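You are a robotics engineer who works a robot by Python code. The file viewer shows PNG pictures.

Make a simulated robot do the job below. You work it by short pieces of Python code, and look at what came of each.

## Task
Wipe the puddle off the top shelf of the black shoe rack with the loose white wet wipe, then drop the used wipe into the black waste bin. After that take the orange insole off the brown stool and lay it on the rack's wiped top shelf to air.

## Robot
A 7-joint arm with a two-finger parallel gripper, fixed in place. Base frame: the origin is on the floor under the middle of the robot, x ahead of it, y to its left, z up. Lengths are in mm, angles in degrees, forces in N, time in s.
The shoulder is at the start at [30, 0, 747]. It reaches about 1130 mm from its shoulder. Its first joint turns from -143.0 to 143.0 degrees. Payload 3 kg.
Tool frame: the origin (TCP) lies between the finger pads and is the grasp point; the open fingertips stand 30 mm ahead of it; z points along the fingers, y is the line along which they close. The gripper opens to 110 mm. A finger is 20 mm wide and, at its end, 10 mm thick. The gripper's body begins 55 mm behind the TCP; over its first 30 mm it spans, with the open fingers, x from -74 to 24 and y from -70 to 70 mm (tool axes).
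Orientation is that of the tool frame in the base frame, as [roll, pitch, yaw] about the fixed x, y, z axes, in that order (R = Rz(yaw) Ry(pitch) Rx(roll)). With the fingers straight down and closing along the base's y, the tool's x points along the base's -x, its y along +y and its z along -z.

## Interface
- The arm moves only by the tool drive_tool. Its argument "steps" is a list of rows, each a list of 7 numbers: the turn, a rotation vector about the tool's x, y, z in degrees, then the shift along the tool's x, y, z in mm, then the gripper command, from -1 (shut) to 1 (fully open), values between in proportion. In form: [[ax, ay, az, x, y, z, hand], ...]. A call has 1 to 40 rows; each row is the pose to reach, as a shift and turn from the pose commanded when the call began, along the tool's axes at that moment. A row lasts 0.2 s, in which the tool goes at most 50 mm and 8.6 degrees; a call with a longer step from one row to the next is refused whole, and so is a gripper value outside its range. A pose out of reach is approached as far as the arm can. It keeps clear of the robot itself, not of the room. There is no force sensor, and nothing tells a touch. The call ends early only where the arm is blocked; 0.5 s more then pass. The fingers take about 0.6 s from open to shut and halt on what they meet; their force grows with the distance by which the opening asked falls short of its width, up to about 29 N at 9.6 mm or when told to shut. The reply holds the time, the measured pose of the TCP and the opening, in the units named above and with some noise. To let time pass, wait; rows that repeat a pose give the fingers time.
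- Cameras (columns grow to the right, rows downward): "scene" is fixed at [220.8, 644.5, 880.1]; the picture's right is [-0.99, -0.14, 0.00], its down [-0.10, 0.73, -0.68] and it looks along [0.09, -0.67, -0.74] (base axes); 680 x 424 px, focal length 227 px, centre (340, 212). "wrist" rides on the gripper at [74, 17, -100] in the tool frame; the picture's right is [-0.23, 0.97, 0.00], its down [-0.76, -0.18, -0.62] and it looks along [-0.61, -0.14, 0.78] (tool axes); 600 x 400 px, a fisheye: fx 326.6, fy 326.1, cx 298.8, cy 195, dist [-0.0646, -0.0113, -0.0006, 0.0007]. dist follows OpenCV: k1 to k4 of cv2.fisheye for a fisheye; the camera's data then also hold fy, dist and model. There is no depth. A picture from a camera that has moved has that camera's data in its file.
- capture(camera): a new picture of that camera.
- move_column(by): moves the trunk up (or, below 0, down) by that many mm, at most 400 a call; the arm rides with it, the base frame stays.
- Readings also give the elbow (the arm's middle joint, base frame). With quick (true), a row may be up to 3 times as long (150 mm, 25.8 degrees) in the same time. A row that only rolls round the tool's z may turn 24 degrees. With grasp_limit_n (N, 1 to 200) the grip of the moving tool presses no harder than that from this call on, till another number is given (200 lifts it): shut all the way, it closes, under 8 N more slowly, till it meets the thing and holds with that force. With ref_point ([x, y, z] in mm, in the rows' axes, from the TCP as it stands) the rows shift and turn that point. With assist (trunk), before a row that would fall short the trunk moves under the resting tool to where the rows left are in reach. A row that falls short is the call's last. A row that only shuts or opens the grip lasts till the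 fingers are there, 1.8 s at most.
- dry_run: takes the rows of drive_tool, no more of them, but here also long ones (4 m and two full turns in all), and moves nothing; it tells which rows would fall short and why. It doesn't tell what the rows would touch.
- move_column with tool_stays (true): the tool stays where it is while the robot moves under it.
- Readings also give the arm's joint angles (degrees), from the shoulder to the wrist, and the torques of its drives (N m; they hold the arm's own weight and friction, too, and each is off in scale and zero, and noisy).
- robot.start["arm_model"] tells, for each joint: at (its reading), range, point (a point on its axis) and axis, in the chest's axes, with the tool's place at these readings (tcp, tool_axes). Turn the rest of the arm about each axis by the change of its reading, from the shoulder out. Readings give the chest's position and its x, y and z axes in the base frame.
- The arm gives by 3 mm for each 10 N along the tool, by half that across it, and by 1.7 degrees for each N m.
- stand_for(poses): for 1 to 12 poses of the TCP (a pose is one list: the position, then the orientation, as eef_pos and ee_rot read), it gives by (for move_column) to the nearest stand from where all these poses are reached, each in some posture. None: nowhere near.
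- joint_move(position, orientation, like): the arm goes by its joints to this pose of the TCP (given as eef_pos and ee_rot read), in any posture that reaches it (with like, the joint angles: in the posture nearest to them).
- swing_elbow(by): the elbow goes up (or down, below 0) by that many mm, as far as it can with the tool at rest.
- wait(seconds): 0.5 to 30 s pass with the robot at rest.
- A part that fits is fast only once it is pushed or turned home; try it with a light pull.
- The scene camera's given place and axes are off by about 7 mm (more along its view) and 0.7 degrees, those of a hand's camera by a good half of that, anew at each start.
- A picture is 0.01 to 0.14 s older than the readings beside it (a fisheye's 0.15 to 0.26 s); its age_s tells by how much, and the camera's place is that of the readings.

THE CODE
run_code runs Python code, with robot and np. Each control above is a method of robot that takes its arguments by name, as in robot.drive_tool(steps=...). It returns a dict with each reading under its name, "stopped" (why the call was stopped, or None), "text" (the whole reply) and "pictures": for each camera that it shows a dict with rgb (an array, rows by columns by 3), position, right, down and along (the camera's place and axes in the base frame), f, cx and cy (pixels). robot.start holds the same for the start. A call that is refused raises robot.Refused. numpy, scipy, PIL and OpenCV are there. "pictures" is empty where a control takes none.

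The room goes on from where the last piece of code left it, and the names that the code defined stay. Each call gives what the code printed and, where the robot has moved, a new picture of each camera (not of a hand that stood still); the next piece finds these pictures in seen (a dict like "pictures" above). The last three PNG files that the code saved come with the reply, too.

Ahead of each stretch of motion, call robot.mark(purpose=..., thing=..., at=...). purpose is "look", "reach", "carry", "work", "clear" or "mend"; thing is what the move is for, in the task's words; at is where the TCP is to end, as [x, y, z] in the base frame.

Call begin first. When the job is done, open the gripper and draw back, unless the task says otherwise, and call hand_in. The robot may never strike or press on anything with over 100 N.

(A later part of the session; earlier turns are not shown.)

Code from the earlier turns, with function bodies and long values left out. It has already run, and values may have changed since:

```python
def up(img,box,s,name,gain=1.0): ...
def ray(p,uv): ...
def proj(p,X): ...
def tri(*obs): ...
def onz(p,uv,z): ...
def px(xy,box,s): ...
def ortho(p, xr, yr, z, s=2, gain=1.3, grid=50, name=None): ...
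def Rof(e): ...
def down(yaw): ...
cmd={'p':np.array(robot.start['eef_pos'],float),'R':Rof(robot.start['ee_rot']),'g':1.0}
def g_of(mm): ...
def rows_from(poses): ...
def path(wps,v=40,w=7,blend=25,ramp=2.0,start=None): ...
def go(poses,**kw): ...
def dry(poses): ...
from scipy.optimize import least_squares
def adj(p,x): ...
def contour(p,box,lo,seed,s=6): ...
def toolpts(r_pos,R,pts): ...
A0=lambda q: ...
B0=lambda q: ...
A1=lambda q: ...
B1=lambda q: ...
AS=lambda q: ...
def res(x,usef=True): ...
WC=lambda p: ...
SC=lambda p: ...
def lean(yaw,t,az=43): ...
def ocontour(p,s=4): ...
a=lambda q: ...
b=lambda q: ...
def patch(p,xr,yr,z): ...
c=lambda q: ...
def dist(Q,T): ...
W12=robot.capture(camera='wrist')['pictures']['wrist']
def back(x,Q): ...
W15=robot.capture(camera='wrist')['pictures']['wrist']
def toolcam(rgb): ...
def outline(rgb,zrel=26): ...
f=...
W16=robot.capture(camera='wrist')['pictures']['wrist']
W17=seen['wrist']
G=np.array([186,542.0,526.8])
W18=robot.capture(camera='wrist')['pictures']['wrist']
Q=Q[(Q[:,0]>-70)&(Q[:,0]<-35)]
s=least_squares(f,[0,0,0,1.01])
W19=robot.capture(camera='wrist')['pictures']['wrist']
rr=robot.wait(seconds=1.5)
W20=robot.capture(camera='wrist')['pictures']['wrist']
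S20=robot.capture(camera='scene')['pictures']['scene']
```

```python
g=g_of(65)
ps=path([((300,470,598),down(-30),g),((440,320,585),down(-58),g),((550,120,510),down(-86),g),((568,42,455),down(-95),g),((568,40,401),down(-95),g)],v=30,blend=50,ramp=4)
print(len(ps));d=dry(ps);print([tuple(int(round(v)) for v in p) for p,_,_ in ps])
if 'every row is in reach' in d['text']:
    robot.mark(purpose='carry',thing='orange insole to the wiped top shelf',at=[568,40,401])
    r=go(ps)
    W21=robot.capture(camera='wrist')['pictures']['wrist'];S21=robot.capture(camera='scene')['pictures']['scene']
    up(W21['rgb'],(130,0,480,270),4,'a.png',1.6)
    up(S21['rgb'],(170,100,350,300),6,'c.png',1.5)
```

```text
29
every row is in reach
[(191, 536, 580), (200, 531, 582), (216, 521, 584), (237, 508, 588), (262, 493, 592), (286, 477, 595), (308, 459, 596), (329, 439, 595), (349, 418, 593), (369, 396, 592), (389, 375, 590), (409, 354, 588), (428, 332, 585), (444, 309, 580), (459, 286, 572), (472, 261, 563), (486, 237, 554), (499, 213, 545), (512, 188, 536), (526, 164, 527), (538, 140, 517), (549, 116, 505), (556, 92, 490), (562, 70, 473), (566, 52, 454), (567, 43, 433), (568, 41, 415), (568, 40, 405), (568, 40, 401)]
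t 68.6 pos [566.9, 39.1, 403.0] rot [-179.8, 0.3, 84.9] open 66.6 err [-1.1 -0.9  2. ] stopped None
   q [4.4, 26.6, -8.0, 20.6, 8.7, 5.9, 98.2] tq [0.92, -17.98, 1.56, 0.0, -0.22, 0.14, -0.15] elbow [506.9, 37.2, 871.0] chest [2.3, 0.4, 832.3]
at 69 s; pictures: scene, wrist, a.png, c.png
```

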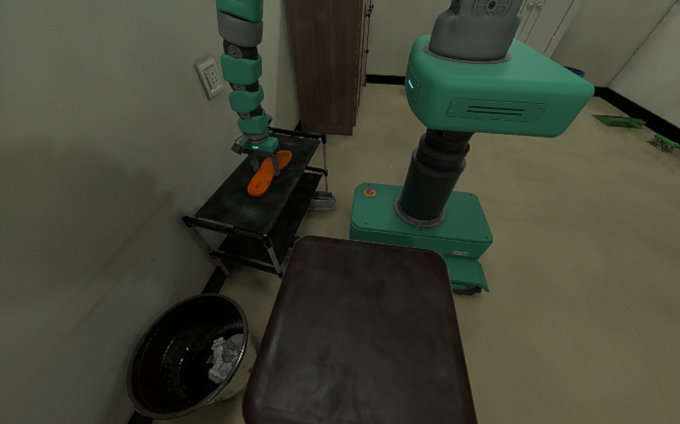

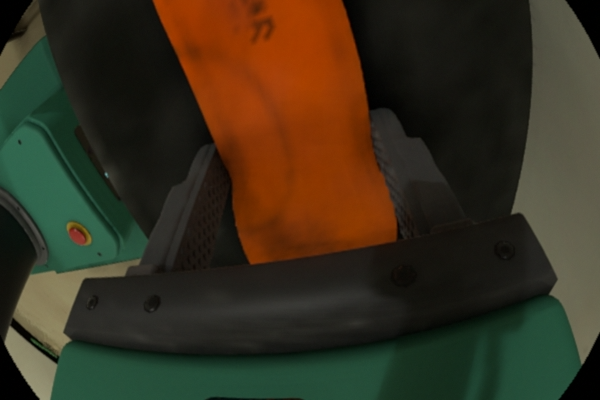

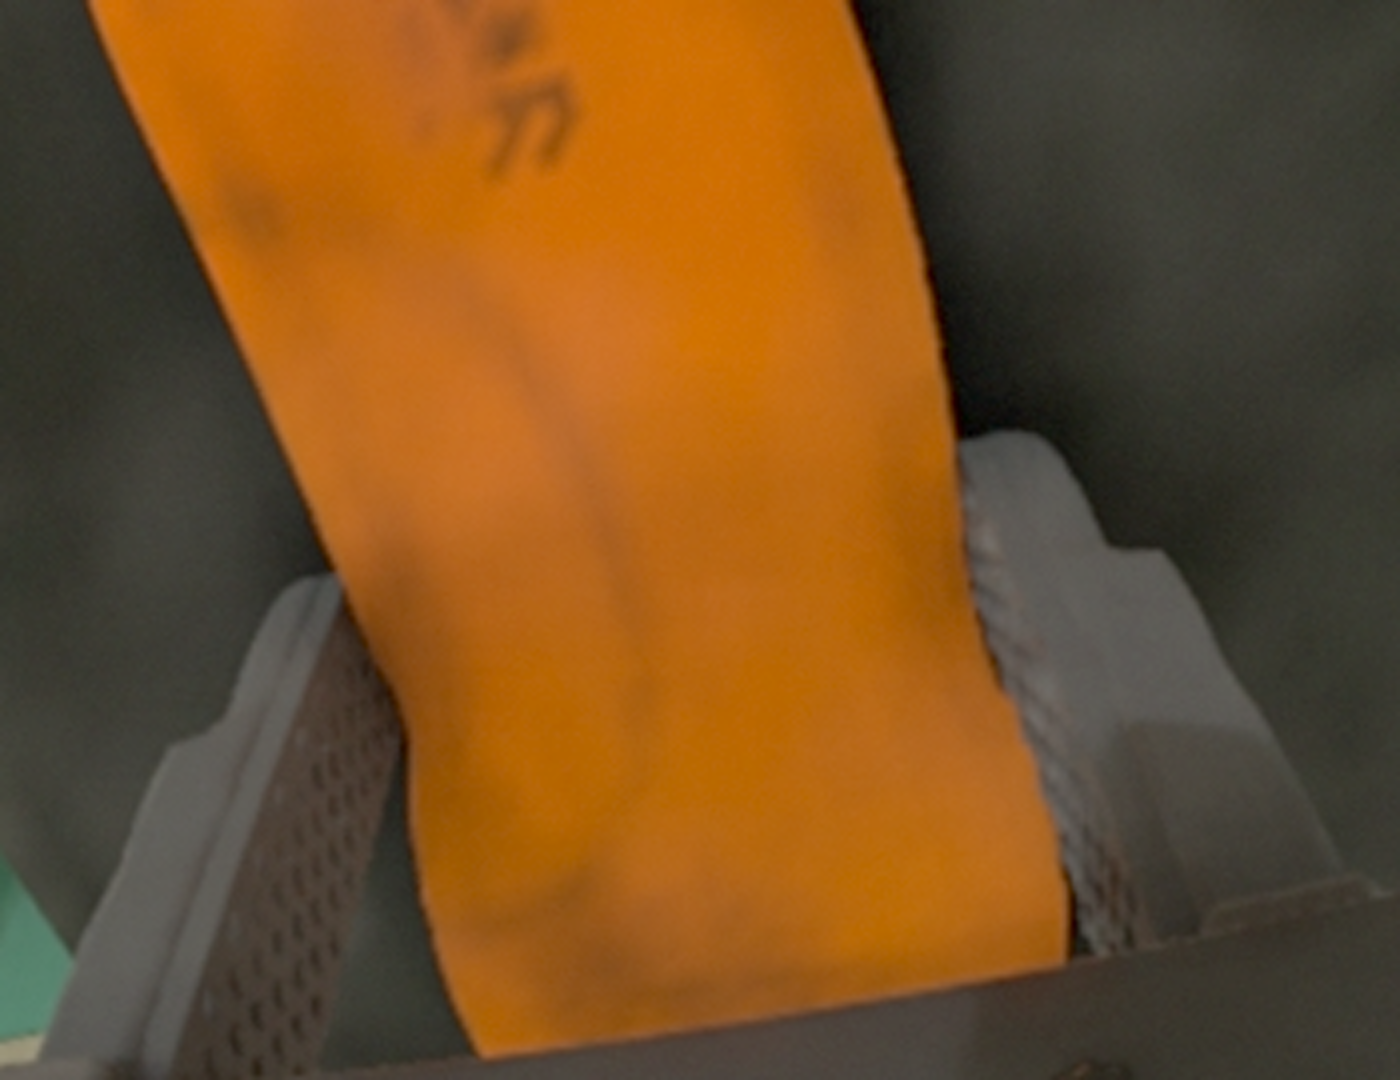

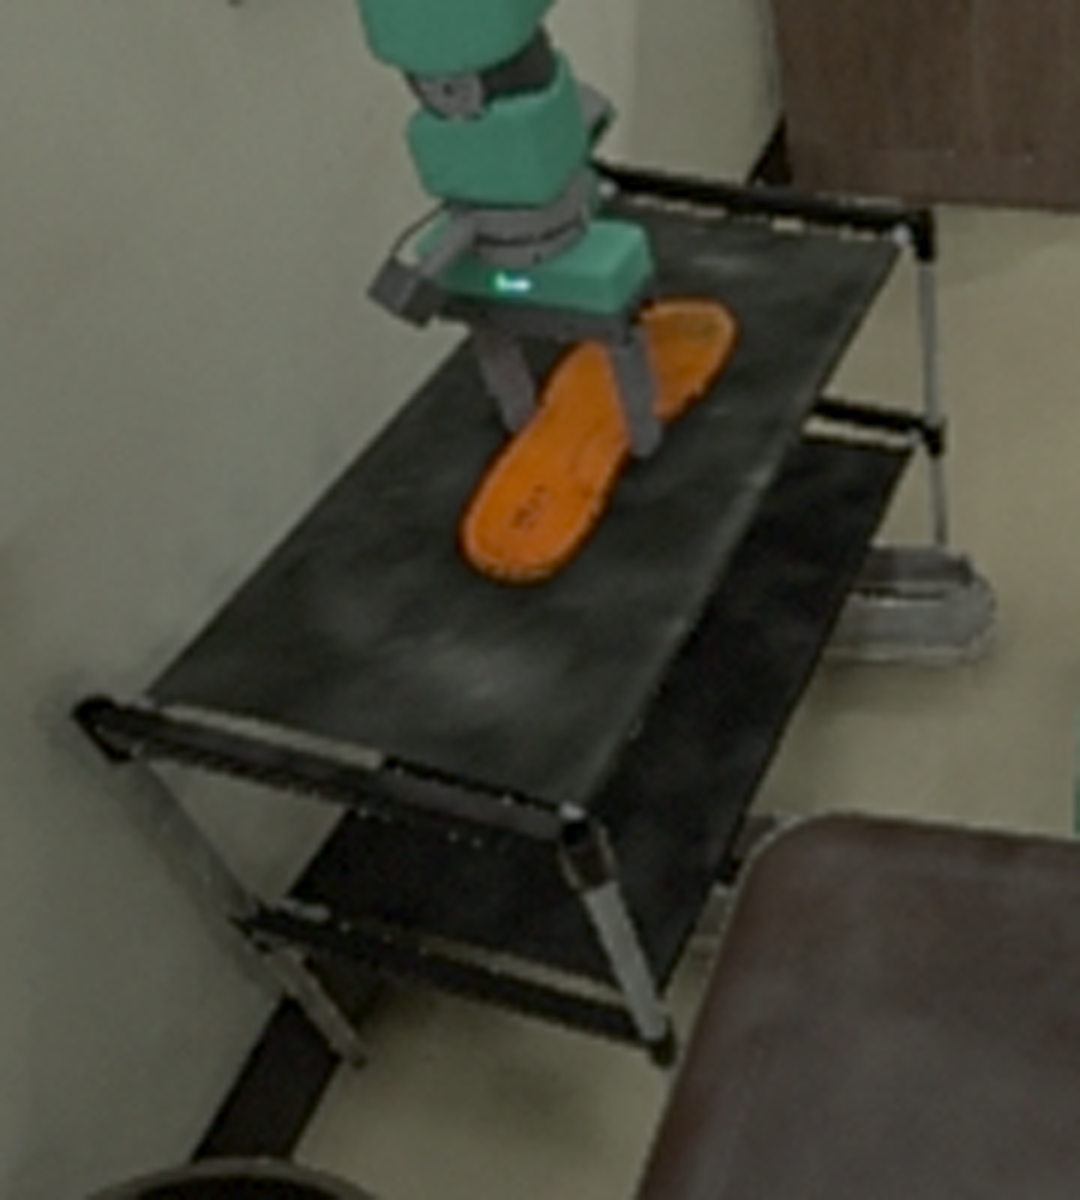

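```python
robot.mark(purpose='clear',thing='orange insole on the top shelf',at=[545,110,620])
p=cmd['p'].copy();R_=down(-95)
ps=[(p,R_,g_of(o)) for o in(74,90,100,100)]
ps+=path([((567,42,480),R_,1),((545,110,620),R_,1)],v=40,blend=40,ramp=2.5,start=(p,R_,g_of(100)))
r=go(ps)
W22=robot.capture(camera='wrist')['pictures']['wrist'];S22=robot.capture(camera='scene')['pictures']['scene']
up(W22['rgb'],(60,0,540,280),3,'a.png',1.7)
up(S22['rgb'],(170,100,350,300),6,'b.png',1.5)
up(S22['rgb'],(110,280,290,424),6,'c.png',1.6)
```

```text
t 72.2 pos [546.2, 109.8, 622.4] rot [-179.9, 0.2, 84.8] open 108.5 err [ 1.2 -0.2  2.4] stopped None
   q [-9.3, 16.1, -3.9, 25.2, 9.7, 10.5, 102.0] tq [1.6, -15.95, 1.49, -0.56, -0.2, -0.11, -0.19] elbow [438.7, 100.2, 1070.5] chest [0.3, -0.6, 827.4]
at 72 s; pictures: scene, wrist, a.png, b.png, c.png
```

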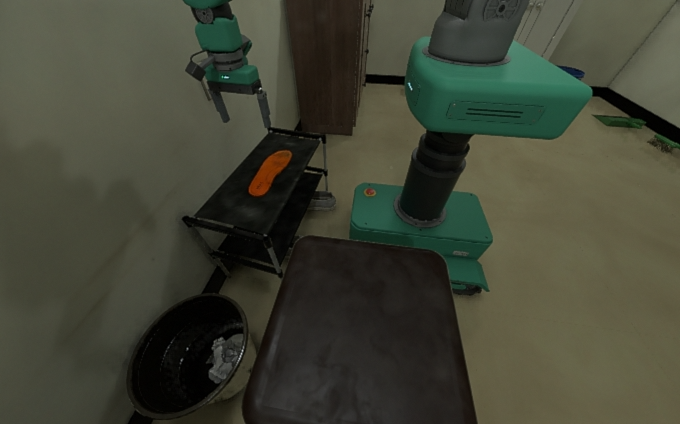

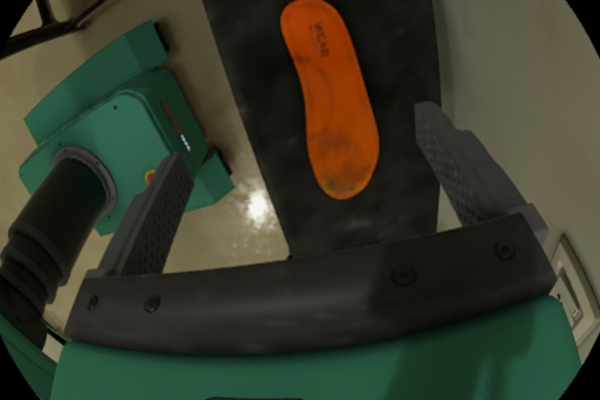

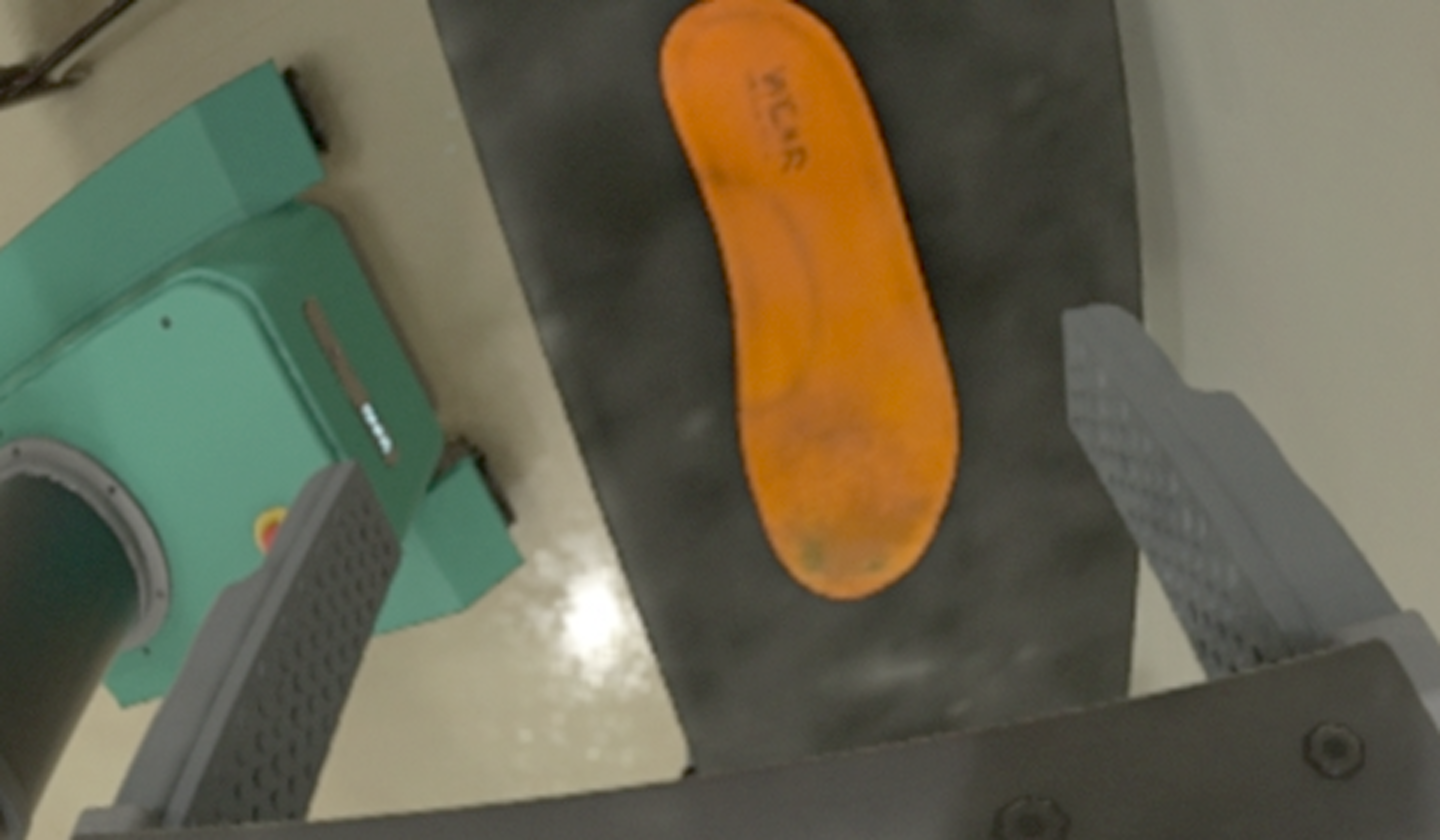

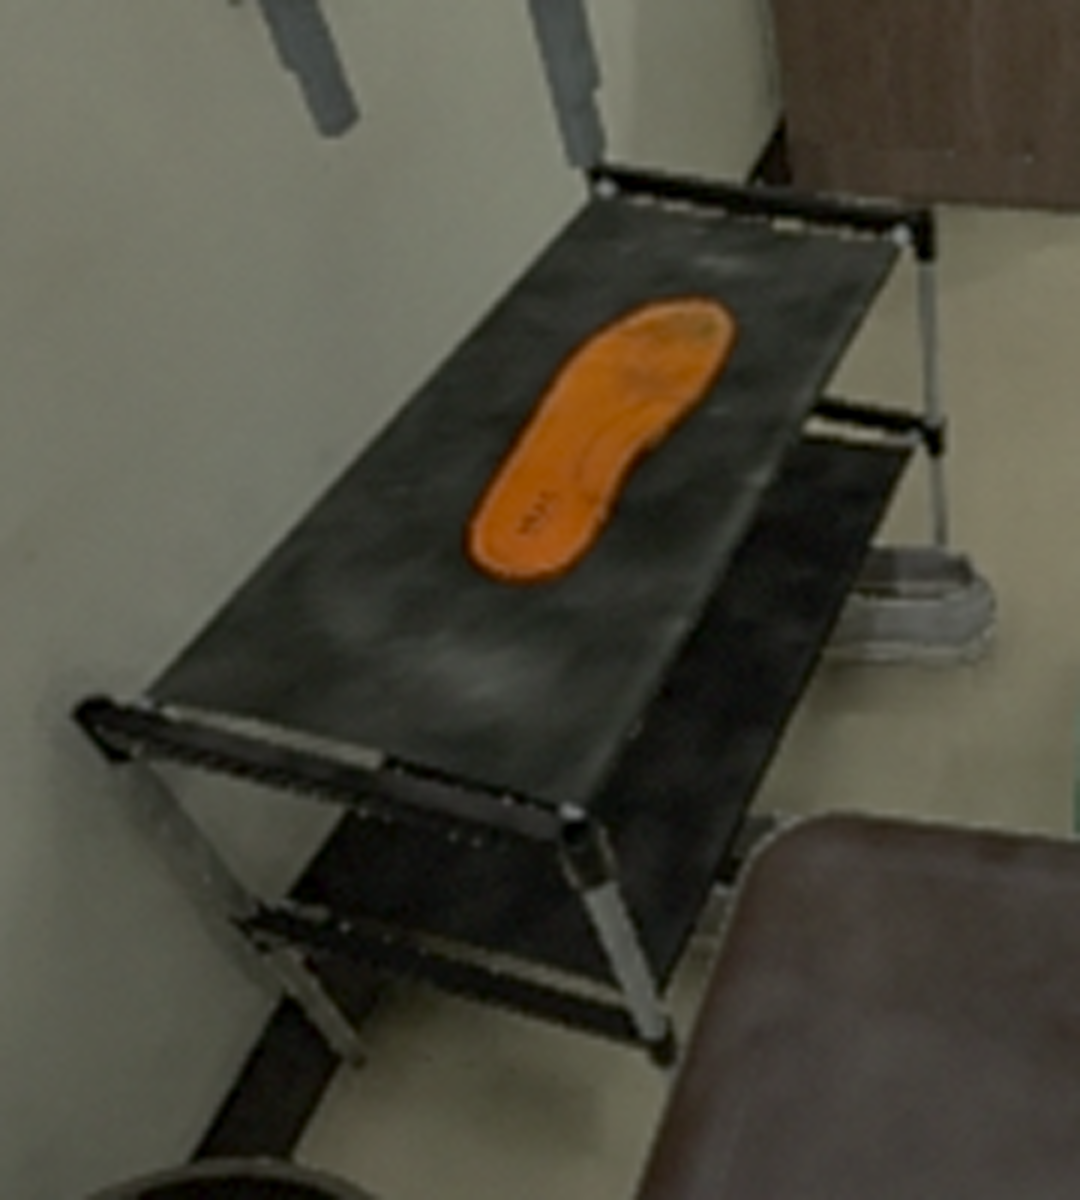

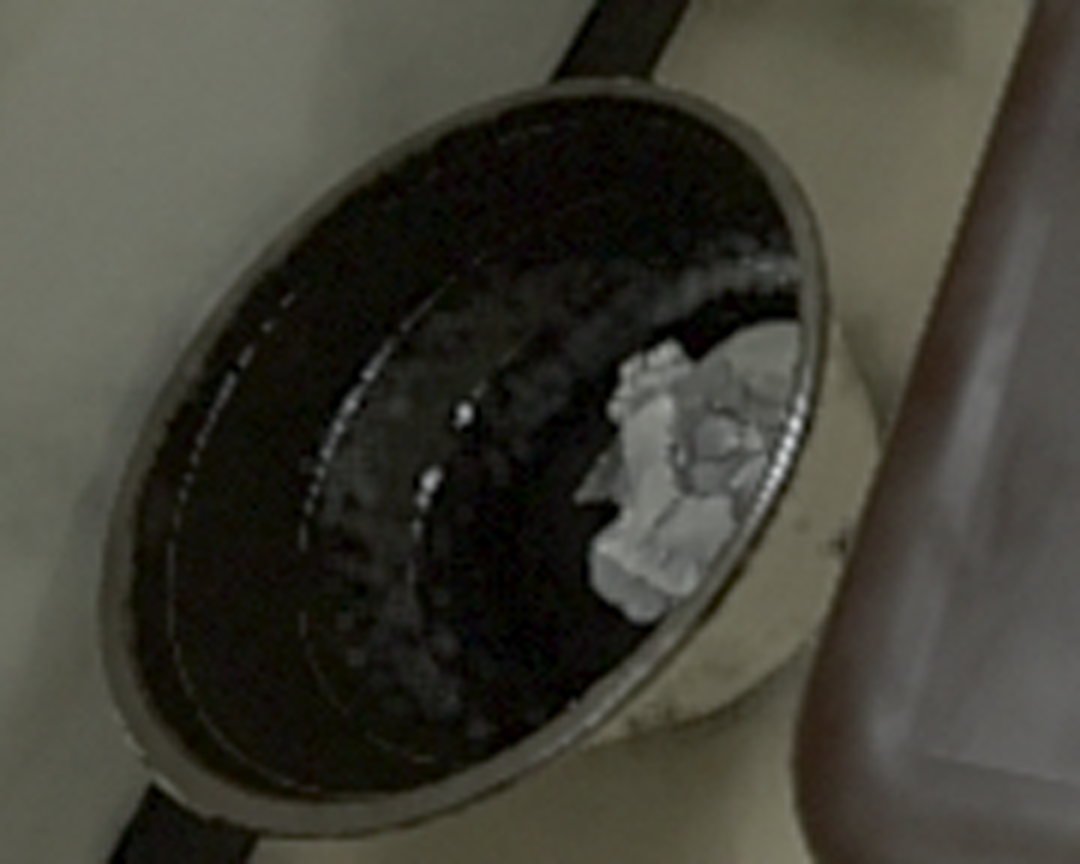

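Request:
hand_in()

```text
Handed in.
```

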